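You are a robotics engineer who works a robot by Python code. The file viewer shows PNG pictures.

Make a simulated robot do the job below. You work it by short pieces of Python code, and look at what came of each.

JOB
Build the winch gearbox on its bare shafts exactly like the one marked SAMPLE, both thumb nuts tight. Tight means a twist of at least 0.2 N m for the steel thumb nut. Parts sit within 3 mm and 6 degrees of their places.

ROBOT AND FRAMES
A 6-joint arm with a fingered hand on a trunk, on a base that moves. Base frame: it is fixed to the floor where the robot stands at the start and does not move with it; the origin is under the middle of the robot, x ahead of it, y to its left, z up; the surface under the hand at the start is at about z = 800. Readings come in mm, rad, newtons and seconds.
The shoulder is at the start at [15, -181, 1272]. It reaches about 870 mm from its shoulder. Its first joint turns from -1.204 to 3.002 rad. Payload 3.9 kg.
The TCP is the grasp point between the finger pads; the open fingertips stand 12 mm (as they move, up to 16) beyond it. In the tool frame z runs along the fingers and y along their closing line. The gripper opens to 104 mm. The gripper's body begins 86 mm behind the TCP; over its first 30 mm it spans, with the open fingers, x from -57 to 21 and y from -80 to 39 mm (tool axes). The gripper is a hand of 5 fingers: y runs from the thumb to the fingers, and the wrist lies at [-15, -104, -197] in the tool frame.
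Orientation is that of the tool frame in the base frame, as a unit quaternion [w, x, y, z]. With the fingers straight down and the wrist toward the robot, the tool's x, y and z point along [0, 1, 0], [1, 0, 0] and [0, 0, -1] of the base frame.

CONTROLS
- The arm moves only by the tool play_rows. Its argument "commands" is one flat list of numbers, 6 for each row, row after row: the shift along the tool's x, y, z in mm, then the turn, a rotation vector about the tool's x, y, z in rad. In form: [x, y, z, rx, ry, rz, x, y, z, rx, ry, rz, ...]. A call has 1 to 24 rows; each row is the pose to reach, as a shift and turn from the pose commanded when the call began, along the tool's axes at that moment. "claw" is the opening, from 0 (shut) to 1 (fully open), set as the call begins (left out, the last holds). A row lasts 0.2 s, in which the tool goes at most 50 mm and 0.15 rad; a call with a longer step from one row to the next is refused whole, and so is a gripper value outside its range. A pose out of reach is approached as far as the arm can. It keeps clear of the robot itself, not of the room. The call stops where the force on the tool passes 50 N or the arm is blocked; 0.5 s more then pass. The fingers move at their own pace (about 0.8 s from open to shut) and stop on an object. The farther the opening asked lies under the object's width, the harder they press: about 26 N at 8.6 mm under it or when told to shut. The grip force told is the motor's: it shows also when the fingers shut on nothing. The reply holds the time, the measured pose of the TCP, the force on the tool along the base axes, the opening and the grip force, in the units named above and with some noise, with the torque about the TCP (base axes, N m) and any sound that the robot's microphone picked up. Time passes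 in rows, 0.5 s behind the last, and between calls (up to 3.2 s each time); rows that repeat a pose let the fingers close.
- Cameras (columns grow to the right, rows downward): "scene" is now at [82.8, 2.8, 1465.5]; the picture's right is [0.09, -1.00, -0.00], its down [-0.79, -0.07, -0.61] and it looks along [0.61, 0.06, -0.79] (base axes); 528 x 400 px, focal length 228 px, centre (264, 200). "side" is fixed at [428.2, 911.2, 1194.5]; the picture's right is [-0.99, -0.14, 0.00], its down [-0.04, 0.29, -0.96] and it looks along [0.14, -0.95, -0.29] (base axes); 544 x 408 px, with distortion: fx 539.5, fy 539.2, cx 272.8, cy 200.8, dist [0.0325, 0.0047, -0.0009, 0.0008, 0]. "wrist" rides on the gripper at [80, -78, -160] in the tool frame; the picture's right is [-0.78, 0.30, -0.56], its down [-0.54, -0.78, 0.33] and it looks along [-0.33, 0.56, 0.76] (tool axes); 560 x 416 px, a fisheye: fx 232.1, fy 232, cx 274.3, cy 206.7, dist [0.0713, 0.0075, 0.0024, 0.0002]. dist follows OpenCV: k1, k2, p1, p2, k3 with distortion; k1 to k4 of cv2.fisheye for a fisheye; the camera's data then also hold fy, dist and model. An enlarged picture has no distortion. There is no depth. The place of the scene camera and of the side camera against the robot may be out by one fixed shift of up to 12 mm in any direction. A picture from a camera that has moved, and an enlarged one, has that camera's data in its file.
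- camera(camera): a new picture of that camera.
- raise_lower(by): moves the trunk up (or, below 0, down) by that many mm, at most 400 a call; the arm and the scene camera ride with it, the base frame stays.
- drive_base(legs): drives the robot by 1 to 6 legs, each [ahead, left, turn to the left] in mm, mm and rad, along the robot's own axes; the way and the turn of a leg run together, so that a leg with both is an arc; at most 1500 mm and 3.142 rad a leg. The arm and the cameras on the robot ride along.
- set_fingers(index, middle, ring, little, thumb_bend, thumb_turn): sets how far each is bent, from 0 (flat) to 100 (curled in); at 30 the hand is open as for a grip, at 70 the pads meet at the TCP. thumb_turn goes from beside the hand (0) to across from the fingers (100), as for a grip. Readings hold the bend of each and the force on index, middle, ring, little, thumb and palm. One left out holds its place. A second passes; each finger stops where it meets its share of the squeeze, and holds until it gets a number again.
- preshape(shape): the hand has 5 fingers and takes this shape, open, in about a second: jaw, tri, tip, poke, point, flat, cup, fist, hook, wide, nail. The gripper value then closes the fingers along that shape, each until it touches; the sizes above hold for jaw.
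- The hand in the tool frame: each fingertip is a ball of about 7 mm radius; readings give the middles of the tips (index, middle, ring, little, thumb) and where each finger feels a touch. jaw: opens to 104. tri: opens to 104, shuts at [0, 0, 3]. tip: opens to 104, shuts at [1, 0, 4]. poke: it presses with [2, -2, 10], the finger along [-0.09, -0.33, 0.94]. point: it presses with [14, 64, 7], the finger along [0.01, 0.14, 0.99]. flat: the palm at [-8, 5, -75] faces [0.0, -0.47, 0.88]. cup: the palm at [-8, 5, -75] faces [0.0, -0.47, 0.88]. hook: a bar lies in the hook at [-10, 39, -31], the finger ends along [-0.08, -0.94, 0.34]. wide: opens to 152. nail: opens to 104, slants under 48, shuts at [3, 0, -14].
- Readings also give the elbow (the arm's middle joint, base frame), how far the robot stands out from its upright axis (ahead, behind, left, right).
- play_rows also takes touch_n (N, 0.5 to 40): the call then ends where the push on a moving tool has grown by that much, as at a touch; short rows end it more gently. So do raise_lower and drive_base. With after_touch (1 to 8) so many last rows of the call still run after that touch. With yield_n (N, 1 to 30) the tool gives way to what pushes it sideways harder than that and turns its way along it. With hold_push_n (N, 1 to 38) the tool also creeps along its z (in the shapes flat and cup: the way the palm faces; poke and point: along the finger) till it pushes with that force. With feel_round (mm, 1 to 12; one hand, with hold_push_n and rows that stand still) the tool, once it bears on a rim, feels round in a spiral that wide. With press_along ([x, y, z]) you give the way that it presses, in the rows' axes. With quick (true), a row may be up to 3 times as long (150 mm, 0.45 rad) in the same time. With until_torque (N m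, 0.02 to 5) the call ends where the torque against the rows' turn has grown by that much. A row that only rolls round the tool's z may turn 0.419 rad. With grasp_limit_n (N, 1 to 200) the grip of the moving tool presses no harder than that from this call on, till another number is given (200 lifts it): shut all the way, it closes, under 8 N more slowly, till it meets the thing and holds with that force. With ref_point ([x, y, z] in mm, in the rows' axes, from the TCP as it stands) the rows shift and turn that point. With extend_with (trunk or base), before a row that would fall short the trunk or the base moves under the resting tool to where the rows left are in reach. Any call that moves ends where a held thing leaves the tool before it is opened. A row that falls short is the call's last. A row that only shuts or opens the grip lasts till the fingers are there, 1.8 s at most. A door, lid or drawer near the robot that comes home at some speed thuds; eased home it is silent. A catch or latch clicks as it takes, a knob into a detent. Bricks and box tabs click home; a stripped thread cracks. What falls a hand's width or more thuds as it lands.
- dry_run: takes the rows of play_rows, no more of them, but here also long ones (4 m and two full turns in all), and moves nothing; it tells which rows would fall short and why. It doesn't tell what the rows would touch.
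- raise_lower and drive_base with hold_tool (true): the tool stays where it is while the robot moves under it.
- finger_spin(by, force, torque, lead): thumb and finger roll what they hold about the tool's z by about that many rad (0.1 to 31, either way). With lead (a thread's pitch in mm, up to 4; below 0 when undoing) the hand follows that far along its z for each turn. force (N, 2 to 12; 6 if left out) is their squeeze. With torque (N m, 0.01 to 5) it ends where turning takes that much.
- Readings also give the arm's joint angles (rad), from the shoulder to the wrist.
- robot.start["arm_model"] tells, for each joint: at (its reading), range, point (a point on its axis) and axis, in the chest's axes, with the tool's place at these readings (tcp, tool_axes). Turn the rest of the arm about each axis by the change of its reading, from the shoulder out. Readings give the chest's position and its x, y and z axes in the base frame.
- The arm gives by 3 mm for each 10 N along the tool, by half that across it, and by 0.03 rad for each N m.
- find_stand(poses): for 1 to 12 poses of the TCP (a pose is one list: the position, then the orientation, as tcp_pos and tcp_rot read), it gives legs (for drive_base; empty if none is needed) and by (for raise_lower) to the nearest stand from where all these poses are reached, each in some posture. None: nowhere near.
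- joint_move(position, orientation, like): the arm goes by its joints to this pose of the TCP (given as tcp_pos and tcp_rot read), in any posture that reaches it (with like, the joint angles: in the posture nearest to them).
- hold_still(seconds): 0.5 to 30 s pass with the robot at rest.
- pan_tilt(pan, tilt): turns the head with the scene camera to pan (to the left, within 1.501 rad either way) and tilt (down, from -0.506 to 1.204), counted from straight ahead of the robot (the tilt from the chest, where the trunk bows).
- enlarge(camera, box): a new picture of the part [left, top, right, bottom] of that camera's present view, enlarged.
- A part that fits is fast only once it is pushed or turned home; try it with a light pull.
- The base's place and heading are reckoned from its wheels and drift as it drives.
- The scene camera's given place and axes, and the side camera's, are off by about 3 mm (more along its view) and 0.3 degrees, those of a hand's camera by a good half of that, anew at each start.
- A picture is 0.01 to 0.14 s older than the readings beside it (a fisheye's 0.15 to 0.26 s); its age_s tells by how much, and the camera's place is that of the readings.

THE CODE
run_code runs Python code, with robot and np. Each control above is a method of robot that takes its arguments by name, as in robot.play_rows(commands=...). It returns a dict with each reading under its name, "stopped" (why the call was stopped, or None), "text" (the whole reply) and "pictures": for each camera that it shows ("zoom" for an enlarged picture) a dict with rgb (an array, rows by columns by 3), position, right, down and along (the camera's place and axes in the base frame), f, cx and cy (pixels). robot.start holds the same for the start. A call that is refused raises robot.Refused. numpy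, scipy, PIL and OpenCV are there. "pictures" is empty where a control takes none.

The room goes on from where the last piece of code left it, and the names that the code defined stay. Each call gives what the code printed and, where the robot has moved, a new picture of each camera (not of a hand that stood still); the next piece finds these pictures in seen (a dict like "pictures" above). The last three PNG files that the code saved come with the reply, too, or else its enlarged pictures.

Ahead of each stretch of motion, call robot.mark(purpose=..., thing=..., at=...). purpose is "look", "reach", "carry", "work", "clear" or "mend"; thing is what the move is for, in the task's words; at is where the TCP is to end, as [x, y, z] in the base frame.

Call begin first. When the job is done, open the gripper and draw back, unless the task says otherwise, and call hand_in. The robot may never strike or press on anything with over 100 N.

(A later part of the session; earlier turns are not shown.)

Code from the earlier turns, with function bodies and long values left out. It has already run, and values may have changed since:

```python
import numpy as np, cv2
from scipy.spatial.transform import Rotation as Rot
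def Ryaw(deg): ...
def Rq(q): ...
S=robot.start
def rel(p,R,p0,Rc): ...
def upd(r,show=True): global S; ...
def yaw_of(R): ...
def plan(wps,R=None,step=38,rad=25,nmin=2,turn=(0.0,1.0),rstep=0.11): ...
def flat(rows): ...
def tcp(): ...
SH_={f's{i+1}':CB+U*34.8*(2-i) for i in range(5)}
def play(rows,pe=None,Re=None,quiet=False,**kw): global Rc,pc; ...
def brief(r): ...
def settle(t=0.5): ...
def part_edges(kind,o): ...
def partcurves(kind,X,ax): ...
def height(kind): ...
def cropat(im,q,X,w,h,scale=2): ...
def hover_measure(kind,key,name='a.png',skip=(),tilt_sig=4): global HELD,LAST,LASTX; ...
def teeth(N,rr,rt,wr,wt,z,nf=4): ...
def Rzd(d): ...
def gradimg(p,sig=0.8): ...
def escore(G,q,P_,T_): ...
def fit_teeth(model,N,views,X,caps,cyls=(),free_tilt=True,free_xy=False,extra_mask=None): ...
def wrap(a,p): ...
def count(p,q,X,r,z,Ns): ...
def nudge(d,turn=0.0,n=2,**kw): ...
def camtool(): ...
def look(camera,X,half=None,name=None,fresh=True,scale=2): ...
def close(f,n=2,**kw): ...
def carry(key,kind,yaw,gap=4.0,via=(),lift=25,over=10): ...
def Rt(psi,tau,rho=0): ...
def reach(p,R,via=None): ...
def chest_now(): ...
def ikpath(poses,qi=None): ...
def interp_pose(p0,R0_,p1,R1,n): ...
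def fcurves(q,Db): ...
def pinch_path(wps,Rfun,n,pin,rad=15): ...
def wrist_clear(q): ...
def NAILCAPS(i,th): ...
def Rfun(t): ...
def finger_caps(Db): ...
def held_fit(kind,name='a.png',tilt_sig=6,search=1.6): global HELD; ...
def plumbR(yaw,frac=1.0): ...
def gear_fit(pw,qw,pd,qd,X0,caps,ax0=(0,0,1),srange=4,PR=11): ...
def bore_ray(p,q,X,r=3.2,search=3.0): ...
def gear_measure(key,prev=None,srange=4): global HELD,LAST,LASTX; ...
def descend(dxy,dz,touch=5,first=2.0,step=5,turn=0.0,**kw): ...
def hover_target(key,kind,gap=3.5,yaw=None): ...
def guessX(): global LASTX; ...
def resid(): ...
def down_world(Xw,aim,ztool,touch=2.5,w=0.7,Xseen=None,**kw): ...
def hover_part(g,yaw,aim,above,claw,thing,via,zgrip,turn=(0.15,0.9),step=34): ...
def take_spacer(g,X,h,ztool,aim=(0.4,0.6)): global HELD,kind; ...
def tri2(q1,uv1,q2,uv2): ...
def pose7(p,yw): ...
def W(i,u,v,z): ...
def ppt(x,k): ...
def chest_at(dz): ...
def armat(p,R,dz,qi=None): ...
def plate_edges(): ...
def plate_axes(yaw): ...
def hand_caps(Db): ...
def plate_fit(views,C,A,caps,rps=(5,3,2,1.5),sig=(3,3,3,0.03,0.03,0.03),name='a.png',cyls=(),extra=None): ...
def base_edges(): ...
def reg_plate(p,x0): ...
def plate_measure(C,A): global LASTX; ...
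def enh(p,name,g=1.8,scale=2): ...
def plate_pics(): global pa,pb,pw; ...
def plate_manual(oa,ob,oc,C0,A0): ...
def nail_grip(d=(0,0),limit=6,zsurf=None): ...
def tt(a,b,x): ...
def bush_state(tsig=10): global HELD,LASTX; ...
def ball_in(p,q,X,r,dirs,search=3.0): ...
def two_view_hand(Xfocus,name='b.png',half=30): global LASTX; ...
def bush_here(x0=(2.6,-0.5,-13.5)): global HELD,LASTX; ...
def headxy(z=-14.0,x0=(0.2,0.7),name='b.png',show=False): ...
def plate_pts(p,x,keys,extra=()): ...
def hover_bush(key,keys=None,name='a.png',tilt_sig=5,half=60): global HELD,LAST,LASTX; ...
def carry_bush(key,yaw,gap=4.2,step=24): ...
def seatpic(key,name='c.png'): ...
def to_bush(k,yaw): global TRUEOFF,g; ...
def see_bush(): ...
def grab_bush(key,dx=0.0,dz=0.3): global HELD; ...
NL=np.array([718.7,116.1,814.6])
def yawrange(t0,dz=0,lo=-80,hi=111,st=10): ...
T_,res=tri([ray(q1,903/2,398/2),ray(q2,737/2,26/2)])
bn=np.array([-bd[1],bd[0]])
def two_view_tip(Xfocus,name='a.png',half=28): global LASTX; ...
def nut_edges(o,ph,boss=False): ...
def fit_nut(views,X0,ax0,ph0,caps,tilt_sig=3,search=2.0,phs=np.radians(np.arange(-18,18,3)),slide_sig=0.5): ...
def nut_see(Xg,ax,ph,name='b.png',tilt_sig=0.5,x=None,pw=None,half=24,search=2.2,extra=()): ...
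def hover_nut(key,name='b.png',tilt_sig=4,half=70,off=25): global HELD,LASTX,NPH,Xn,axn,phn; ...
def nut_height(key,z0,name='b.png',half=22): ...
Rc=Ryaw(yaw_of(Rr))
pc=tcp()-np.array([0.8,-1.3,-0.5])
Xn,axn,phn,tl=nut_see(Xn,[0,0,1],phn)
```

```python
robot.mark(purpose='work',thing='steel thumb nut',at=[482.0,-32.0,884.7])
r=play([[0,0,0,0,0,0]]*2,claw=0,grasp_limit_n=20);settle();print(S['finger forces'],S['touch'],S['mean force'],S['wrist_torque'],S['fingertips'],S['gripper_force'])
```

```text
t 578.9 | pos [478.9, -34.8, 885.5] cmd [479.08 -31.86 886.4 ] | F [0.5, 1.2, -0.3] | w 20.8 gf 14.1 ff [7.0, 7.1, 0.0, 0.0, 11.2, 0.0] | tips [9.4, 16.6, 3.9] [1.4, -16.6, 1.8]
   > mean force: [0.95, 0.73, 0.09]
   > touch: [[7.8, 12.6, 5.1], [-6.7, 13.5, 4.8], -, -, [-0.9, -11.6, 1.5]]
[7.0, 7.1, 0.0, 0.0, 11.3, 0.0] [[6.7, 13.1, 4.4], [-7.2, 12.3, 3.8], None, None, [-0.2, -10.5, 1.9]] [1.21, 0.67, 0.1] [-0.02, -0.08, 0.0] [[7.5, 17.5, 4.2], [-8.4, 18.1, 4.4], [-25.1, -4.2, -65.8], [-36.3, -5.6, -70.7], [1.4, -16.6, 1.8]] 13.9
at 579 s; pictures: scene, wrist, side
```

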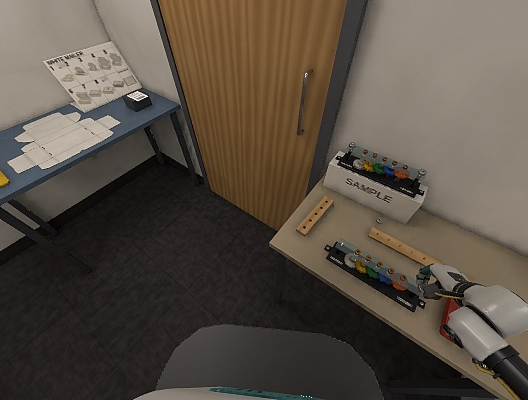

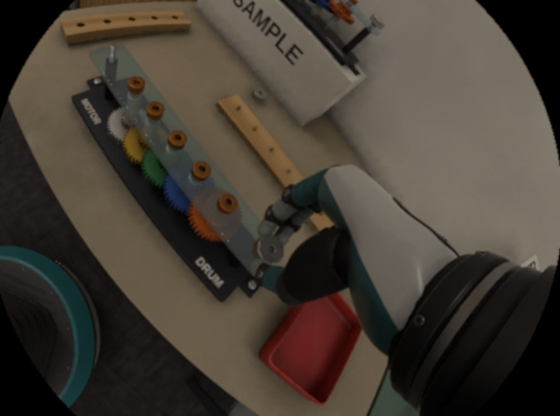

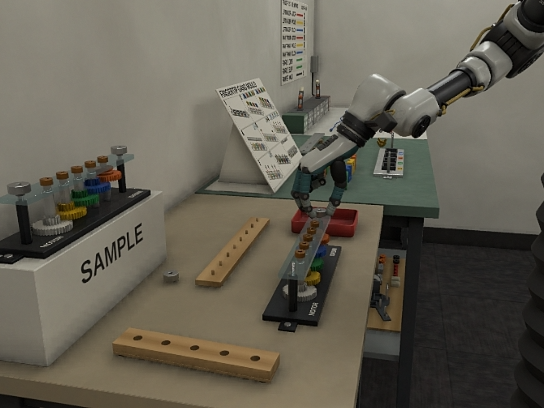

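```python
def twist(deg,lim=0.3,step=0.045,ref=(0.0,0.7,0)):
    global pc,Rc
    n=max(1,int(np.ceil(abs(np.radians(deg))/step)));rows=[[0,0,0,0,0,np.radians(deg)*(i+1)/n] for i in range(n)]
    ref=np.array(ref,float);y0=yaw_of(Rq(S['tcp_rot']))
    r=robot.play_rows(commands=flat(rows),until_torque=lim,ref_point=[float(v) for v in ref]);upd(r,False);brief(r);print('torque',r['wrist_torque'])
    turned=deg if not r['stopped'] else y0-yaw_of(Rq(r['tcp_rot']))
    R1=Rc@Rot.from_rotvec([0,0,np.radians(turned)]).as_matrix();pc=pc+Rc@ref-R1@ref;Rc=R1
    settle();print('yaw',round(yaw_of(Rq(S['tcp_rot'])),1),'torque',S['wrist_torque'],'F',S['mean force'],'ff',S['finger forces'],'gf',S['gripper_force'],'tips',S['fingertips'][0],S['fingertips'][1],S['fingertips'][4])
    return r
r=twist(18)
Xn,axn,phn,tl=nut_see(Xn,[0,0,1],phn)
c=robot.camera(camera='wrist');print(c.keys())
```

```text
t 581.2 | pos [479.6, -32.3, 884.7] cmd [479.08 -31.86 886.4 ] | F [0.8, 1.9, 0.0] | w 19.3 gf 20.4 ff [10.3, 10.2, 0.0, 0.0, 16.4, 0.0] | tips [9.0, 15.2, 3.2] [-3.8, -15.2, 2.2]
   > touch: [[5.7, 12.2, 2.2], [-5.2, 14.5, 4.1], -, -, [-2.6, -10.4, 1.7]]
torque [-0.03, -0.04, 0.11]
yaw -1.9 torque [0.05, -0.01, 0.11] F [0.97, 1.91, 0.44] ff [10.1, 9.9, 0.0, 0.0, 15.4, 0.0] gf 20.0 tips [9.0, 15.2, 3.2] [-8.4, 18.1, 4.4] [-2.5, -15.0, 2.2]
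nut [481.55 -30.15 887.74] slide [ 0.24 -0.28  0.26] tilt [0.3  0.56] corner 33.4 in tool [-0.29 -0.08 -4.62] inl ['0.59/95', '0.57/97']
dict_keys(['stopped', 'text', 'taken', 'pictures'])
at 582 s; pictures: scene, wrist, side, b.png
```

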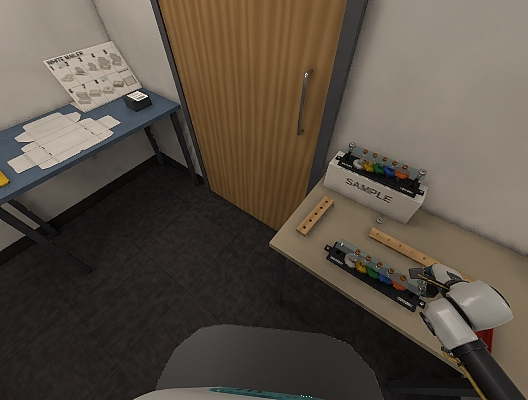

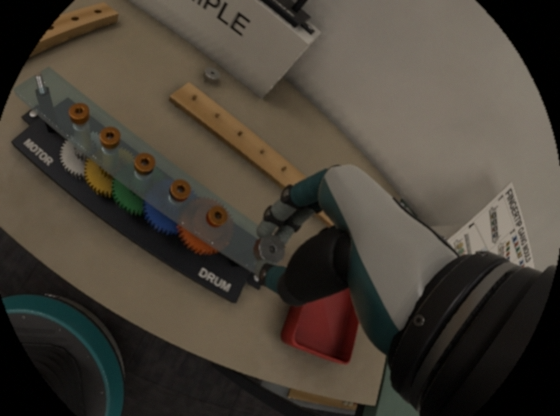

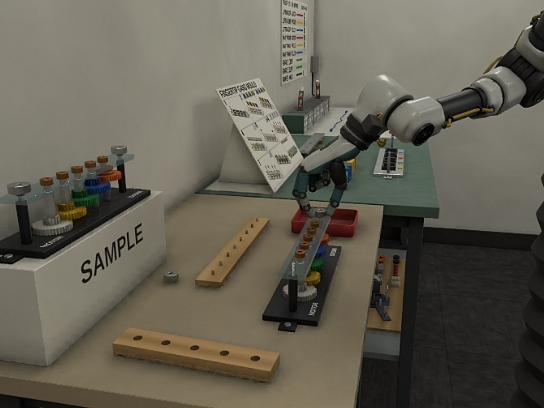

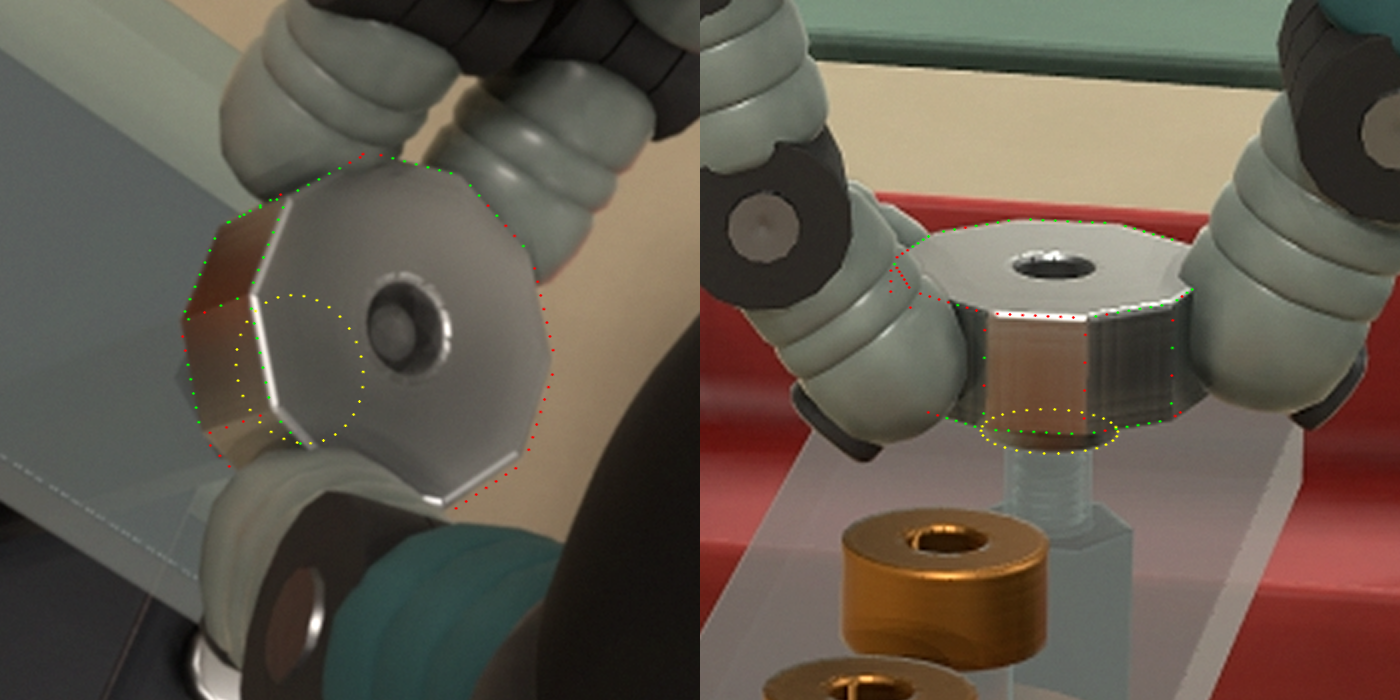

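```python
r=twist(20)
LASTX=np.r_[tcp()-(np.array([481.55,-32.5,886.9])-Rq(S['tcp_rot'])@np.array([-0.5,0.5,-2.8])),0,0,0]
Xn,axn,phn,tl=nut_see(np.array([481.55,-32.5,886.9]),[0,0,1],phn)
```

```text
t 583.6 | pos [480.0, -32.3, 884.9] cmd [479.05 -31.64 886.4 ] | F [2.9, 3.1, -0.7] | w 18.9 gf 19.7 ff [13.2, 10.4, 0.0, 0.0, 16.9, 0.0] | tips [9.0, 15.2, 3.2] [-1.1, -15.2, 1.6]
   > touch: [[5.4, 12.1, 3.2], [-7.5, 13.2, 3.6], -, -, [-0.8, -10.2, 1.9]]
torque [0.0, -0.04, 0.26]
yaw -21.8 torque [0.01, -0.02, 0.22] F [3.16, 3.16, -0.51] ff [13.4, 10.4, 0.0, 0.0, 16.5, 0.1] gf 20.3 tips [9.0, 15.2, 3.2] [-9.1, 16.6, 3.1] [-1.1, -15.2, 1.6]
nut [481.5 -31.7 887.2] slide [ 0.13 -0.32  0.25] tilt [-0.03  0.62] corner 22.5 in tool [-0.03  0.39 -3.35] inl ['0.71/91', '0.58/86']
at 584 s; pictures: scene, wrist, side, b.png
```

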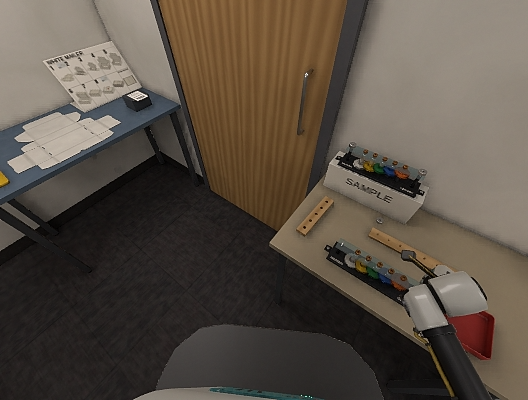

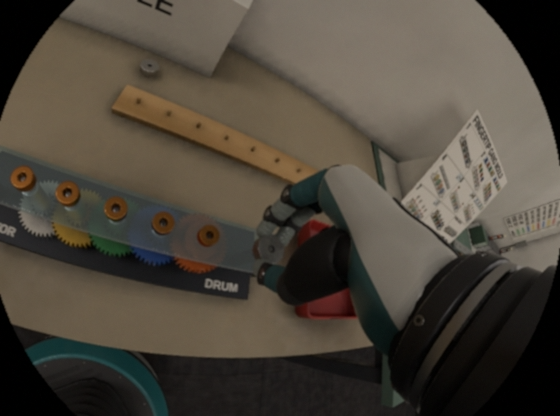

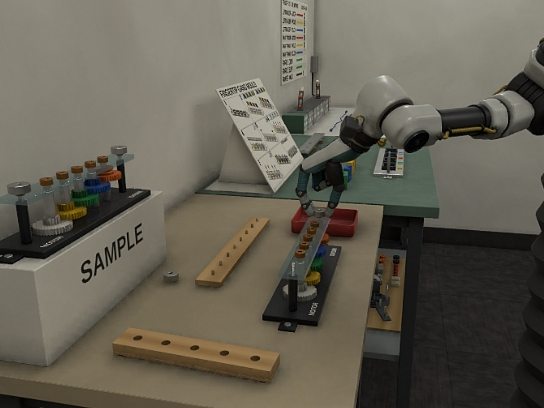

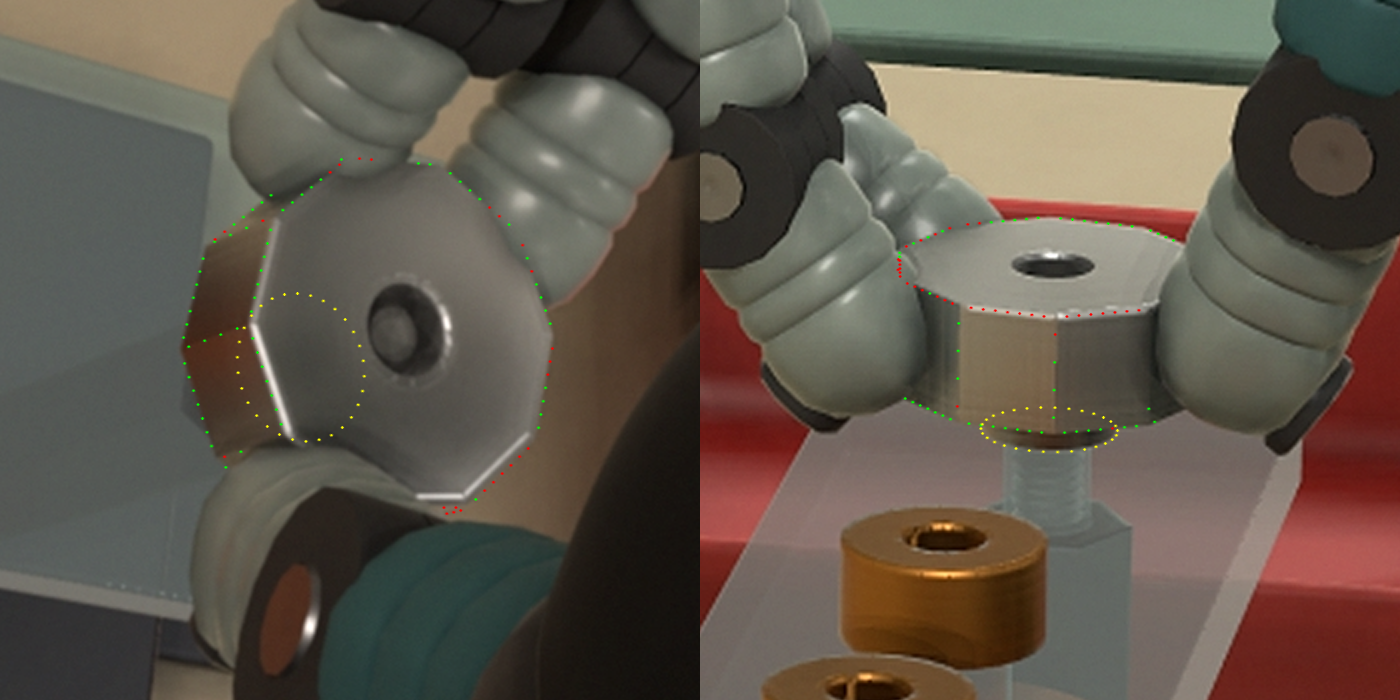

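```python
r=twist(14,lim=0.13,step=0.035)
LASTX=np.r_[tcp()-(np.array([481.55,-32.5,886.9])-Rq(S['tcp_rot'])@np.array([-0.5,0.5,-2.8])),0,0,0]
Xn,axn,phn,tl=nut_see(np.array([481.55,-32.5,886.9]),[0,0,1],phn-np.radians(8))
```

```text
t 586.0 | pos [482.4, -30.3, 885.6] cmd [479.1  -31.41 886.4 ] | F [5.6, 7.2, -0.4] | w 18.0 gf 20.1 ff [10.3, 13.0, 0.0, 0.0, 16.9, 0.0] | tips [7.6, 12.1, 2.7] [4.1, -13.7, 2.1]
   > touch: [[5.1, 11.5, 2.8], [-8.0, 13.8, 2.4], -, -, [2.9, -9.4, 2.3]]
torque [0.07, -0.01, 0.17]
yaw -36.0 torque [0.05, -0.01, 0.11] F [5.05, 7.97, -0.17] ff [8.1, 12.9, 0.0, 0.0, 17.6, 0.0] gf 20.0 tips [8.9, 12.5, 3.4] [-9.2, 17.5, 2.5] [4.1, -13.7, 2.1]
nut [479.87 -35.29 885.66] slide [-0.02  0.13 -0.09] tilt [0.09 0.47] corner 20.2 in tool [-3.65  0.69 -1.48] inl ['0.76/50', '0.35/46']
at 587 s; pictures: scene, wrist, side, b.png
```

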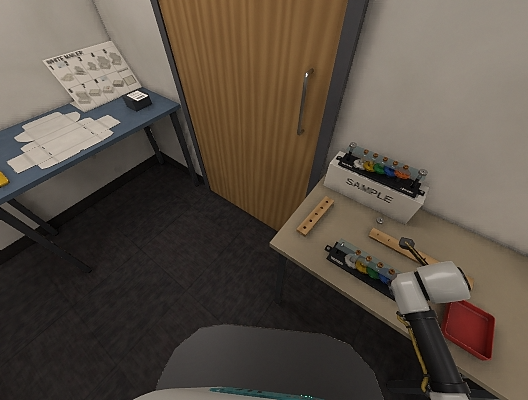

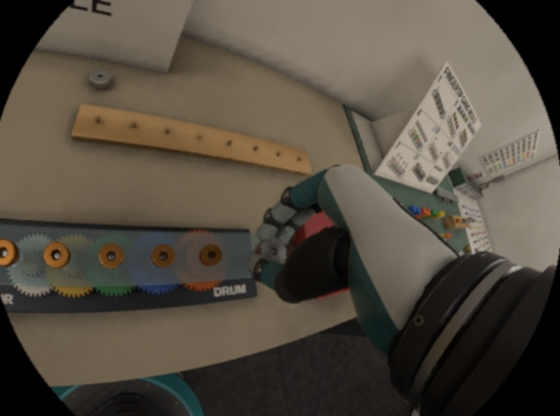

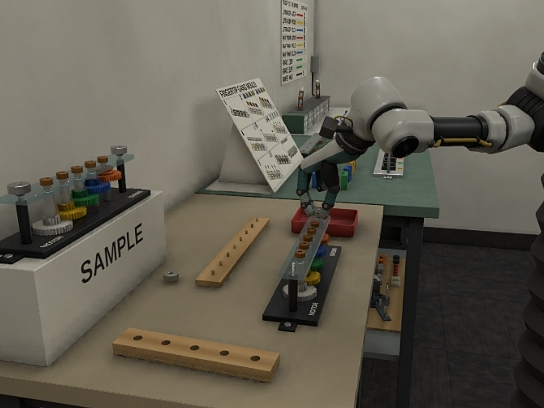

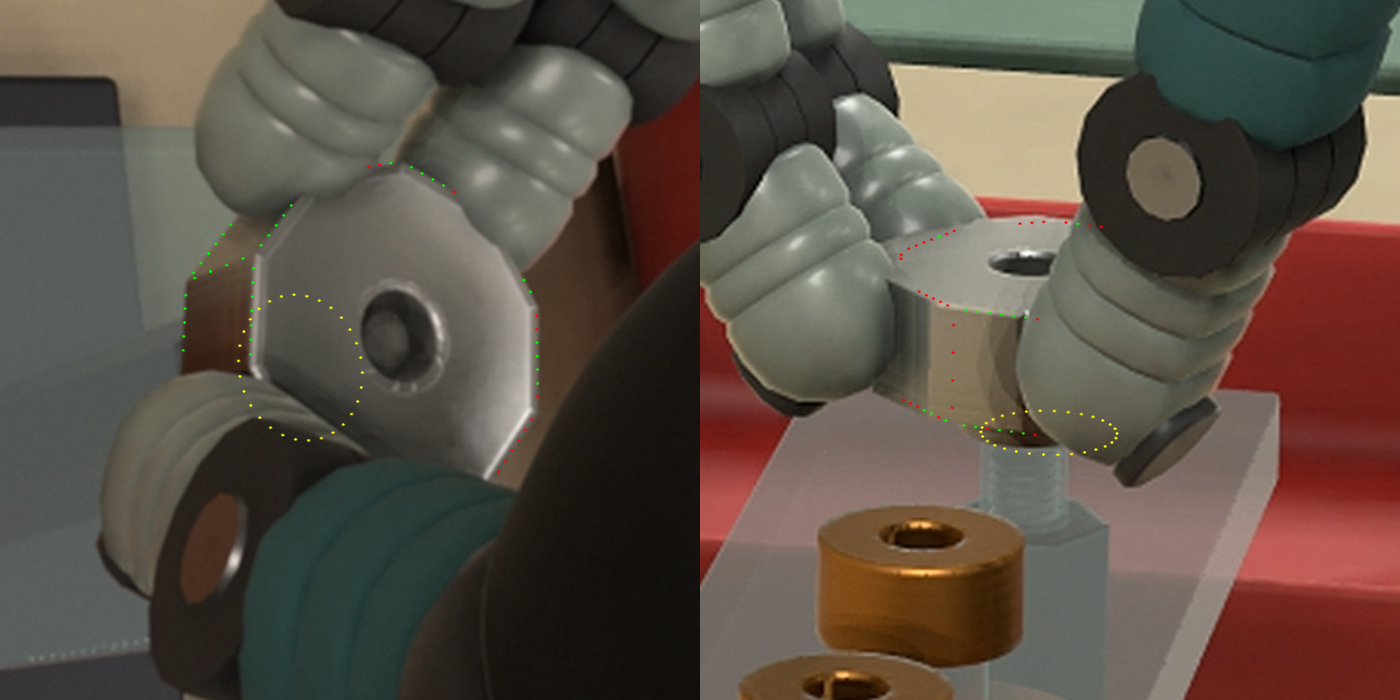

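```python
rows,pe_,Re_=plan([np.array([479.05,-31.7,886.1])],2,step=30,rstep=0.125)
r=play([[0,0,0,0,0,0]]*2+rows,claw=0.33);settle()
LASTX=np.r_[tcp()-(pc+np.array([2.2,-0.5,-1.7])),0,0,0]
HELD=(np.array([0,0.7,-2.8]),np.array([0,0,-1.]));NPH=np.radians(20-2);off=hover_nut('pD',tilt_sig=0.5);print(S['fingertips'])
```

```text
t 590.7 | pos [478.2, -33.7, 884.2] cmd [479.05 -31.7  886.1 ] | F [0.0, -0.2, -0.4] | w 33.5 gf 0.1 ff [0.0, 0.0, 0.0, 0.0, 0.1, 0.1] | tips [8.4, 23.7, 4.4] [0.1, -24.7, 3.0]
reg [-2.15 -2.16  0.53] true-cmd [ 1.3  -0.14 -2.53] inl 0.71/70
nut [481.5  -32.63 886.97] slide [ 0.14 -0.14  0.14] tilt [0.1  0.85] corner 20.5 in tool [-0.96  1.23 -3.55] inl ['0.61/141', '0.73/130']
bottom off post [ -0.33   0.58 -12.13] top off [-0.3   0.79  1.87]
[[8.4, 23.7, 4.4], [-8.6, 23.6, 3.9], [-24.8, -7.1, -55.4], [-37.3, -8.3, -62.5], [0.1, -24.7, 3.0]]
at 591 s; pictures: scene, wrist, side, a.png, b.png
```

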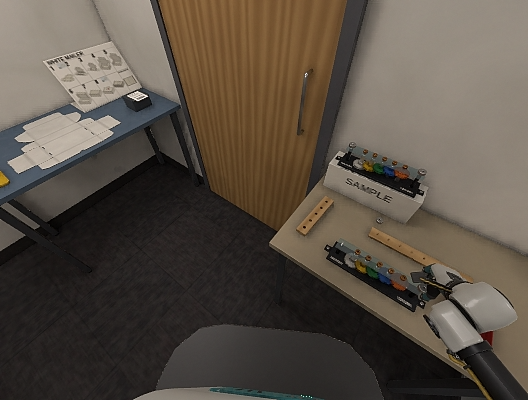

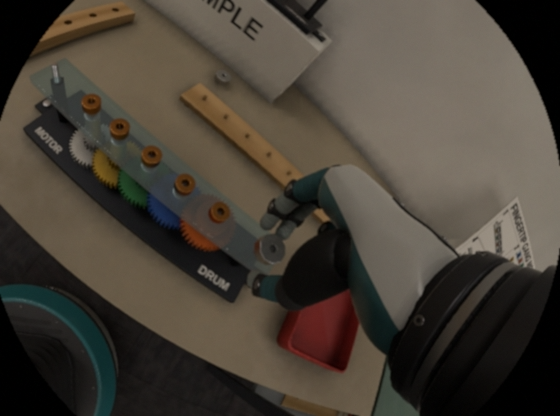

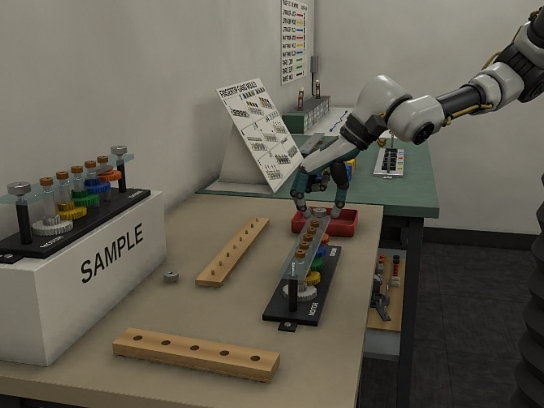

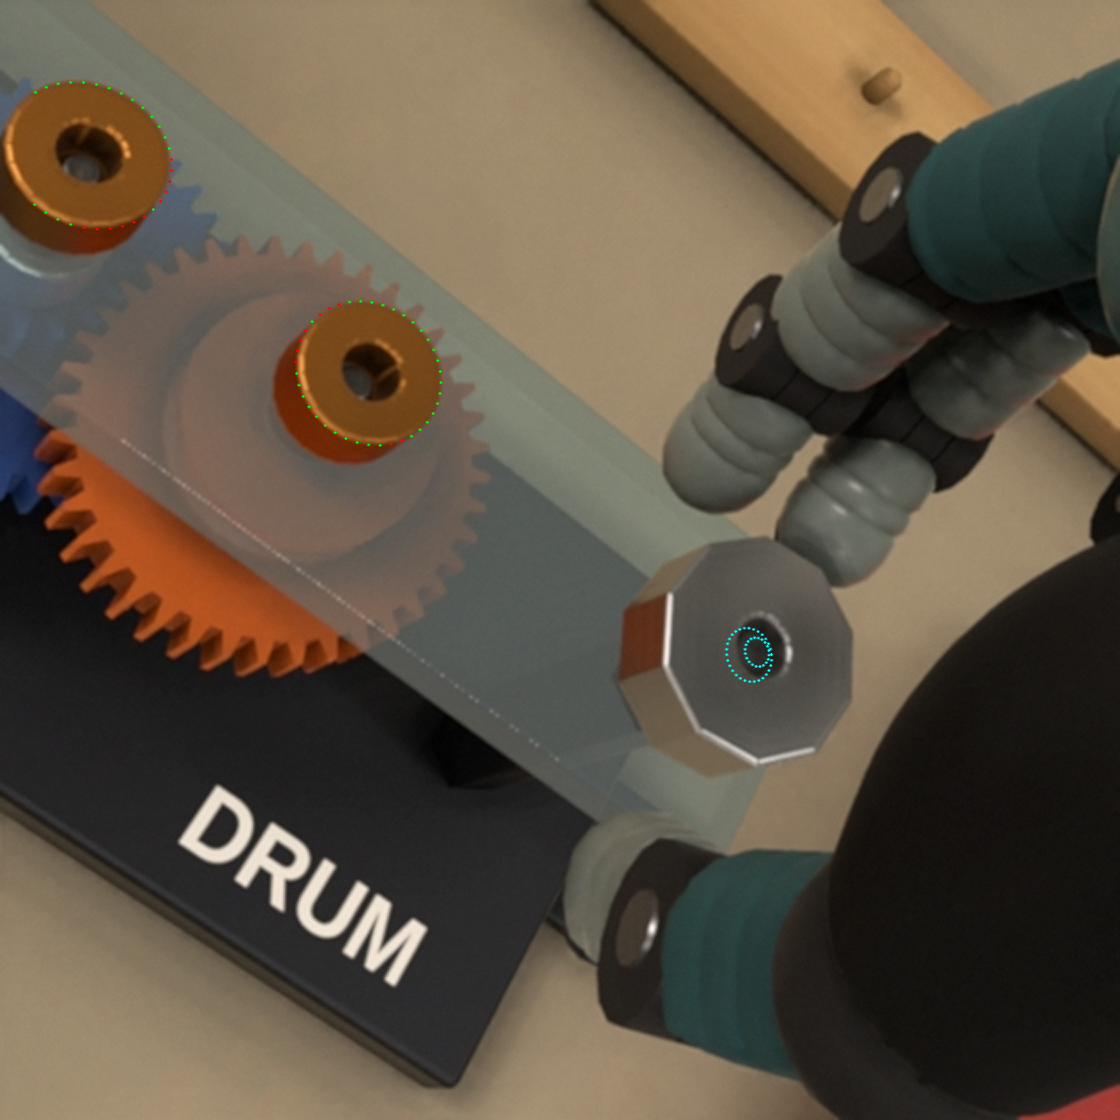

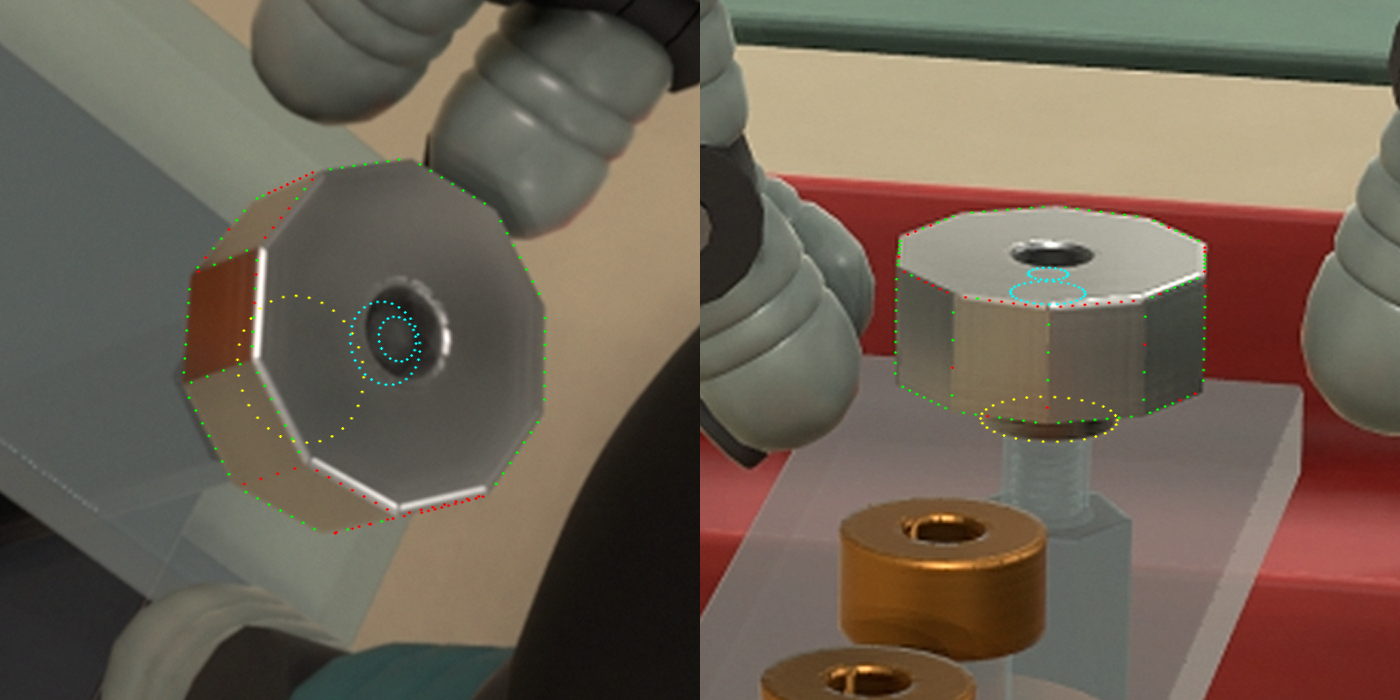

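```python
r=play([[-1.4,0.3,-0.2,0,0,0]]*2,quiet=True)
r=play([[0,0,0,0,0,0]]*3,claw=0,grasp_limit_n=26);settle();print(S['finger forces'],S['touch'],S['mean force'],S['wrist_torque'],S['fingertips'],S['gripper_force'])
Xn,axn,phn,tl=nut_see(np.array([481.55,-32.5,886.9]),[0,0,1],phn)
```

```text
t 593.7 | pos [478.8, -36.7, 885.6] cmd [479.4  -33.09 886.3 ] | F [1.1, -4.3, 0.7] | w 14.9 gf 25.8 ff [16.3, 13.7, 0.0, 0.0, 22.1, 0.0] | tips [9.1, 16.8, 4.5] [-0.9, -15.8, 2.8]
   > mean force: [0.34, -1.36, 0.37]
   > touch: [[8.1, 13.6, 4.5], [-5.6, 13.2, 3.0], -, -, [-1.0, -9.9, 2.8]]
[16.5, 14.2, 0.0, 0.0, 22.6, 0.0] [[8.8, 14.1, 5.2], [-5.4, 13.2, 2.3], None, None, [0.2, -10.2, 2.5]] [0.45, -4.46, 1.16] [0.01, -0.06, -0.02] [[9.1, 16.8, 4.5], [-10.2, 15.1, 2.8], [-25.1, -6.5, -65.0], [-36.6, -5.9, -69.0], [-0.9, -15.8, 2.8]] 26.0
nut [481.39 -31.83 887.17] slide [ 0.31 -0.3   0.3 ] tilt [-0.06  0.69] corner 20.1 in tool [ 2.09  0.79 -2.51] inl ['0.78/106', '0.62/100']
at 594 s; pictures: scene, wrist, side, b.png
```

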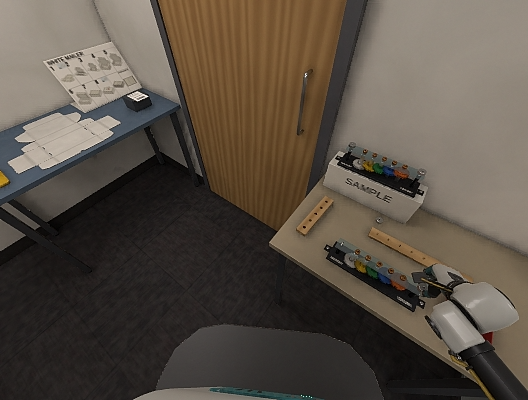

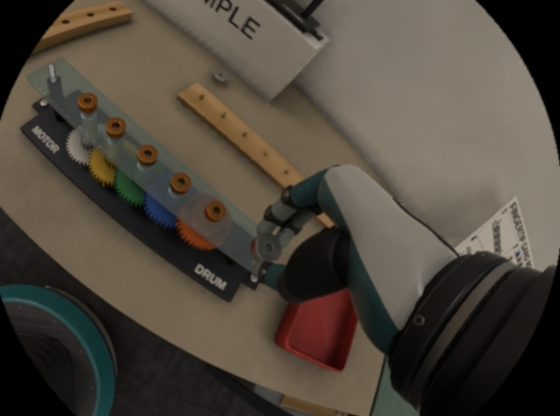

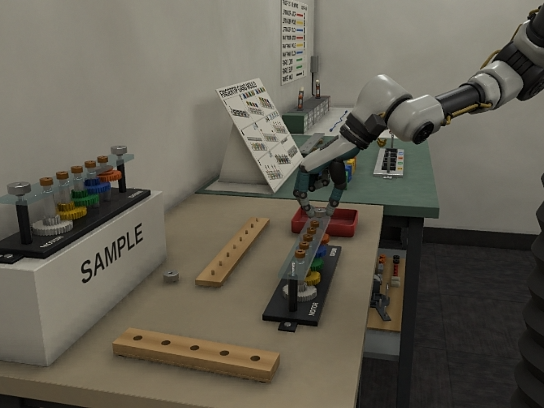

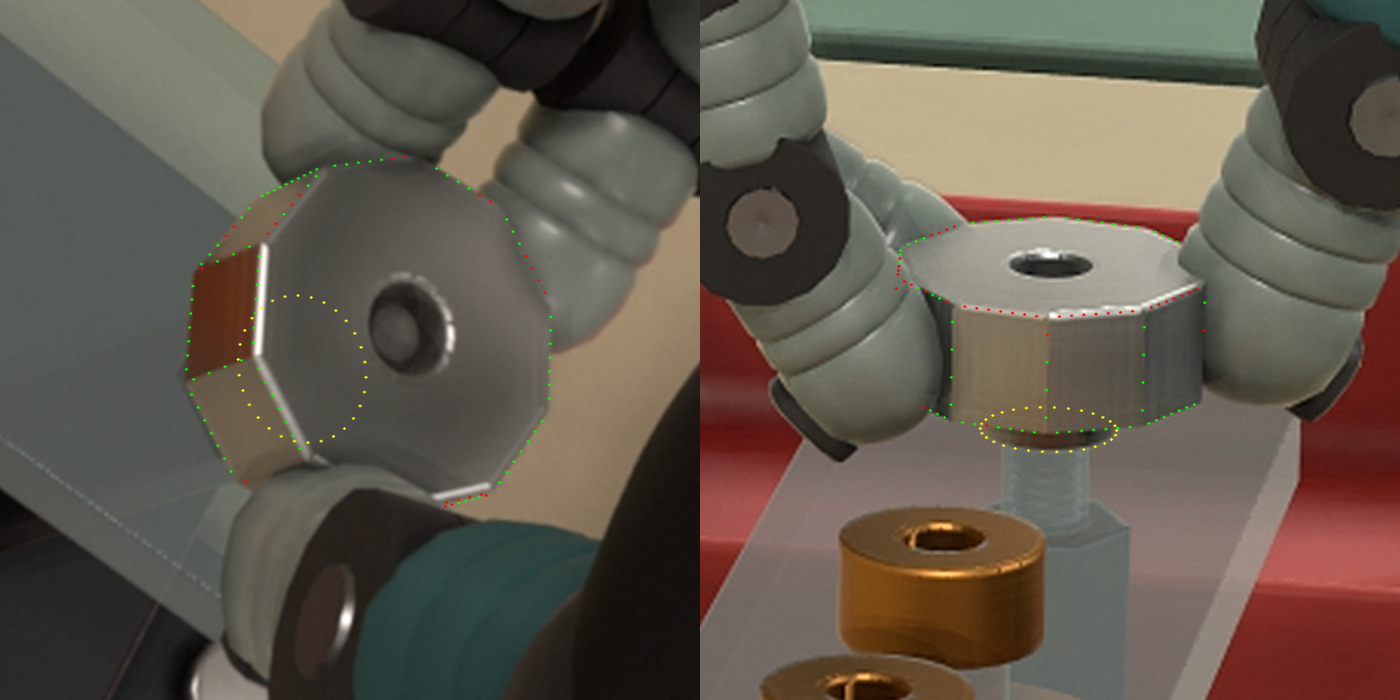

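```python
r=twist(34,lim=0.33,step=0.045,ref=(0.5,0.7,0))
LASTX=np.r_[tcp()-(np.array([481.55,-32.5,886.9])-Rq(S['tcp_rot'])@np.array([0.5,0.5,-2.8])),0,0,0]
Xn,axn,phn,tl=nut_see(np.array([481.55,-32.5,886.9]),[0,0,1],phn-np.radians(3))
```

```text
t 599.1 | pos [480.3, -32.2, 884.4] cmd [479.4  -33.09 886.3 ] | F [1.9, 4.4, 0.8] | w 14.9 gf 26.2 ff [22.3, 14.9, 0.1, 0.0, 27.0, 0.1] | tips [8.4, 15.5, 3.6] [-1.6, -16.2, 3.0]
   > touch: [[6.4, 13.8, 4.2], [-7.2, 13.1, 3.4], -, -, [-0.5, -9.4, 2.1]]
torque [0.02, -0.02, 0.27]
yaw -31.8 torque [0.02, -0.03, 0.3] F [2.39, 4.36, 0.13] ff [22.7, 14.2, 0.0, 0.1, 26.9, 0.1] gf 26.0 tips [8.4, 15.5, 3.6] [-9.3, 17.0, 3.0] [-1.3, -15.2, 2.5]
nut [481.47 -34.19 886.33] slide [-0.09  0.44 -0.32] tilt [-0.18  0.94] corner 15.3 in tool [-0.65  1.02 -1.92] inl ['0.63/94', '0.73/78']
at 600 s; pictures: scene, wrist, side, b.png
```

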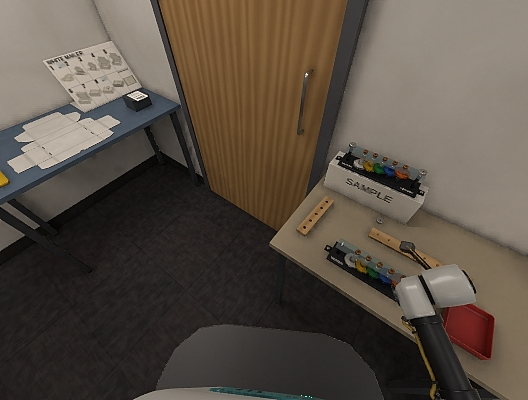

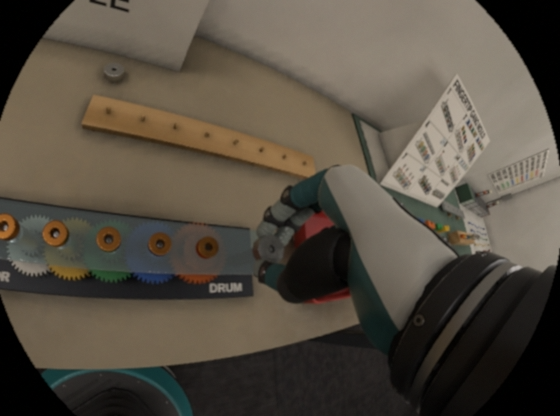

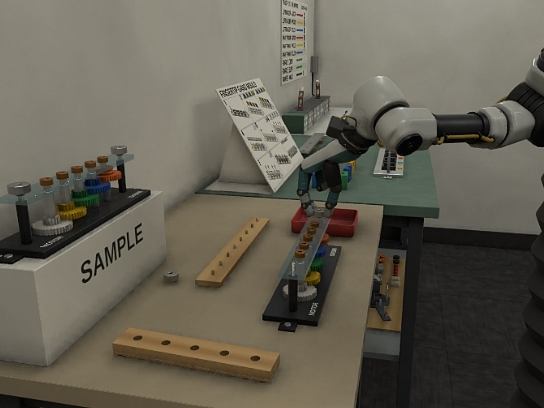

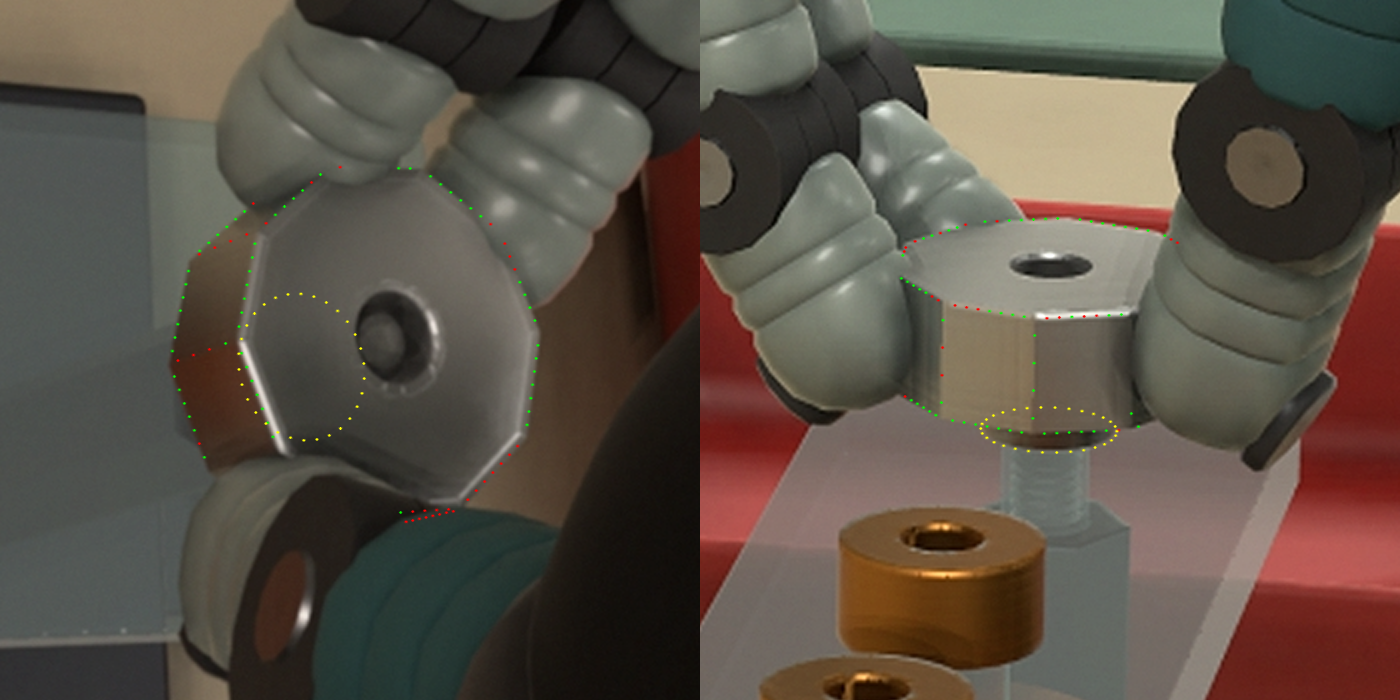

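```python
robot.mark(purpose='clear',thing='steel thumb nut',at=[float(pc[0]+22),float(pc[1]+12),918.0])
rows,pe_,Re_=plan([[pc[0],pc[1],pc[2]+20],[pc[0]+22,pc[1]+12,918]],R=-20,step=30,rad=15,turn=(0.45,1))
r=play([[0,0,0,0,0,0]]*2+rows,claw=0.34)
zD=nut_height('pD',887,name='c.png')
robot.mark(purpose='reach',thing='steel thumb nut',at=[float(NL[0]),float(NL[1]),813.0])
r=robot.preshape(shape='tip');upd(r,False);brief(r)
def Rlean(yaw,beta,gam=0): return Ryaw(yaw)@Rot.from_rotvec([0,-np.radians(beta),0]).as_matrix()@Rot.from_rotvec([np.radians(gam),0,0]).as_matrix()
print(Rlean(66.5,20)@[0,0,-100], Rlean(0,0,4)@[0,0,-100])
HS=[((9,40,-38),9.5),((9,31,-85),10),((-11,31,-88),10),((-29,30,-85),10),((-48,28,-85),10),((-45,25,-55),9),((-27,29,-47),9),((-10,30,-42),9),((-40,0,-50),8),((-48,0,-105),10),((80,-78,-160),28)]
def boxclear(R,Xp):
    T0=Xp-R@np.array([0.5,-1,3.7]);return [round(float((T0+R@np.array(c))[:2]@bn-T_[:2]@bn-r_),0) for c,r_ in HS]
for yw,be in ((30.5,20),(30.5,26),(66.5,18),(66.5,24)):
    R=Rlean(yw,be);t=NL-[0,0,5]-R@np.array([0.5,-1,3.7])
    print(yw,be,boxclear(R,NL-[0,0,5]),reach(t,R,via=(np.array([640,80,900.]),Rlean(yw*0.7,be*0.7))))
for be in (18,24):
  for yw in (40,50,60,70,80):
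    R=Rlean(yw,be);t=SH_['pM']+[0,0,2]
    print('pM',yw,be,robot.dry_run(commands=flat([rel(np.array([640,120,910.]),Rlean(60,be),pc,Rc),rel(t+[0,0,18],R,pc,Rc),rel(t,R,pc,Rc)]))['text'].split('\n')[0][:110])
```

```text
t 603.2 | pos [500.4, -21.9, 916.5] cmd [501.22 -20.62 918.  ] | F [0.5, 0.1, 0.3] | w 36.7 gf 0.1 ff [0.1, 0.0, 0.0, 0.0, 0.0, 0.0] | tips [9.2, 25.4, 3.9] [-0.2, -25.5, 2.9]
top 886.70 corner 16.5 dx -0.2 gap to plate -0.30
t 604.1 | pos [500.2, -22.2, 916.4] cmd [501.22 -20.62 918.  ] | F [0.4, 0.8, 0.0] | w 93.6 gf 0.1 ff [0.1, 0.0, 0.1, 0.0, 0.1, 0.1] | tips [-0.5, 57.7, 2.4] [0.3, -58.4, 2.1]
[-31.37  13.64  93.97] [ 6.98  0.   99.76]
30.5 20 [16.0, 32.0, 21.0, 12.0, 3.0, 2.0, 7.0, 15.0, 25.0, 29.0, 156.0] ok
30.5 26 [18.0, 37.0, 27.0, 17.0, 9.0, 6.0, 10.0, 17.0, 29.0, 37.0, 164.0] ok
66.5 18 [43.0, 59.0, 42.0, 25.0, 8.0, 4.0, 17.0, 31.0, 16.0, 23.0, 161.0] row 2: the arm is stretched; short by 3.0 mm and 0.0 rad; the last pos
66.5 24 [47.0, 67.0, 51.0, 34.0, 18.0, 11.0, 23.0, 35.0, 22.0, 35.0, 173.0] ok
pM 40 18 would fall short: row 2, 3 (row 2: the arm would meet the robot's body; short by 24.0 mm and 0.052 rad; no cle
pM 50 18 would fall short: row 2, 3 (row 2: the arm would meet the robot's body; short by 15.0 mm and 0.017 rad; anothe
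pM 60 18 would fall short: row 3 (row 3: the arm would meet the robot's body; short by 14.0 mm and 0.0 rad; another pos
pM 70 18 every row is in reach
pM 80 18 every row is in reach
pM 40 24 would fall short: row 2, 3 (row 2: the arm would meet the robot's body; short by 40.0 mm and 0.087 rad; no cle
pM 50 24 would fall short: row 2, 3 (row 2: the arm would meet the robot's body; short by 33.0 mm and 0.035 rad; the la
pM 60 24 would fall short: row 2, 3 (row 2: the arm would meet the robot's body; short by 20.0 mm and 0.0 rad; another 
pM 70 24 would fall short: row 3 (row 3: the arm would meet the robot's body; short by 11.0 mm and 0.0 rad; another pos
pM 80 24 every row is in reach
at 604 s; pictures: scene, wrist, side, c.png
```

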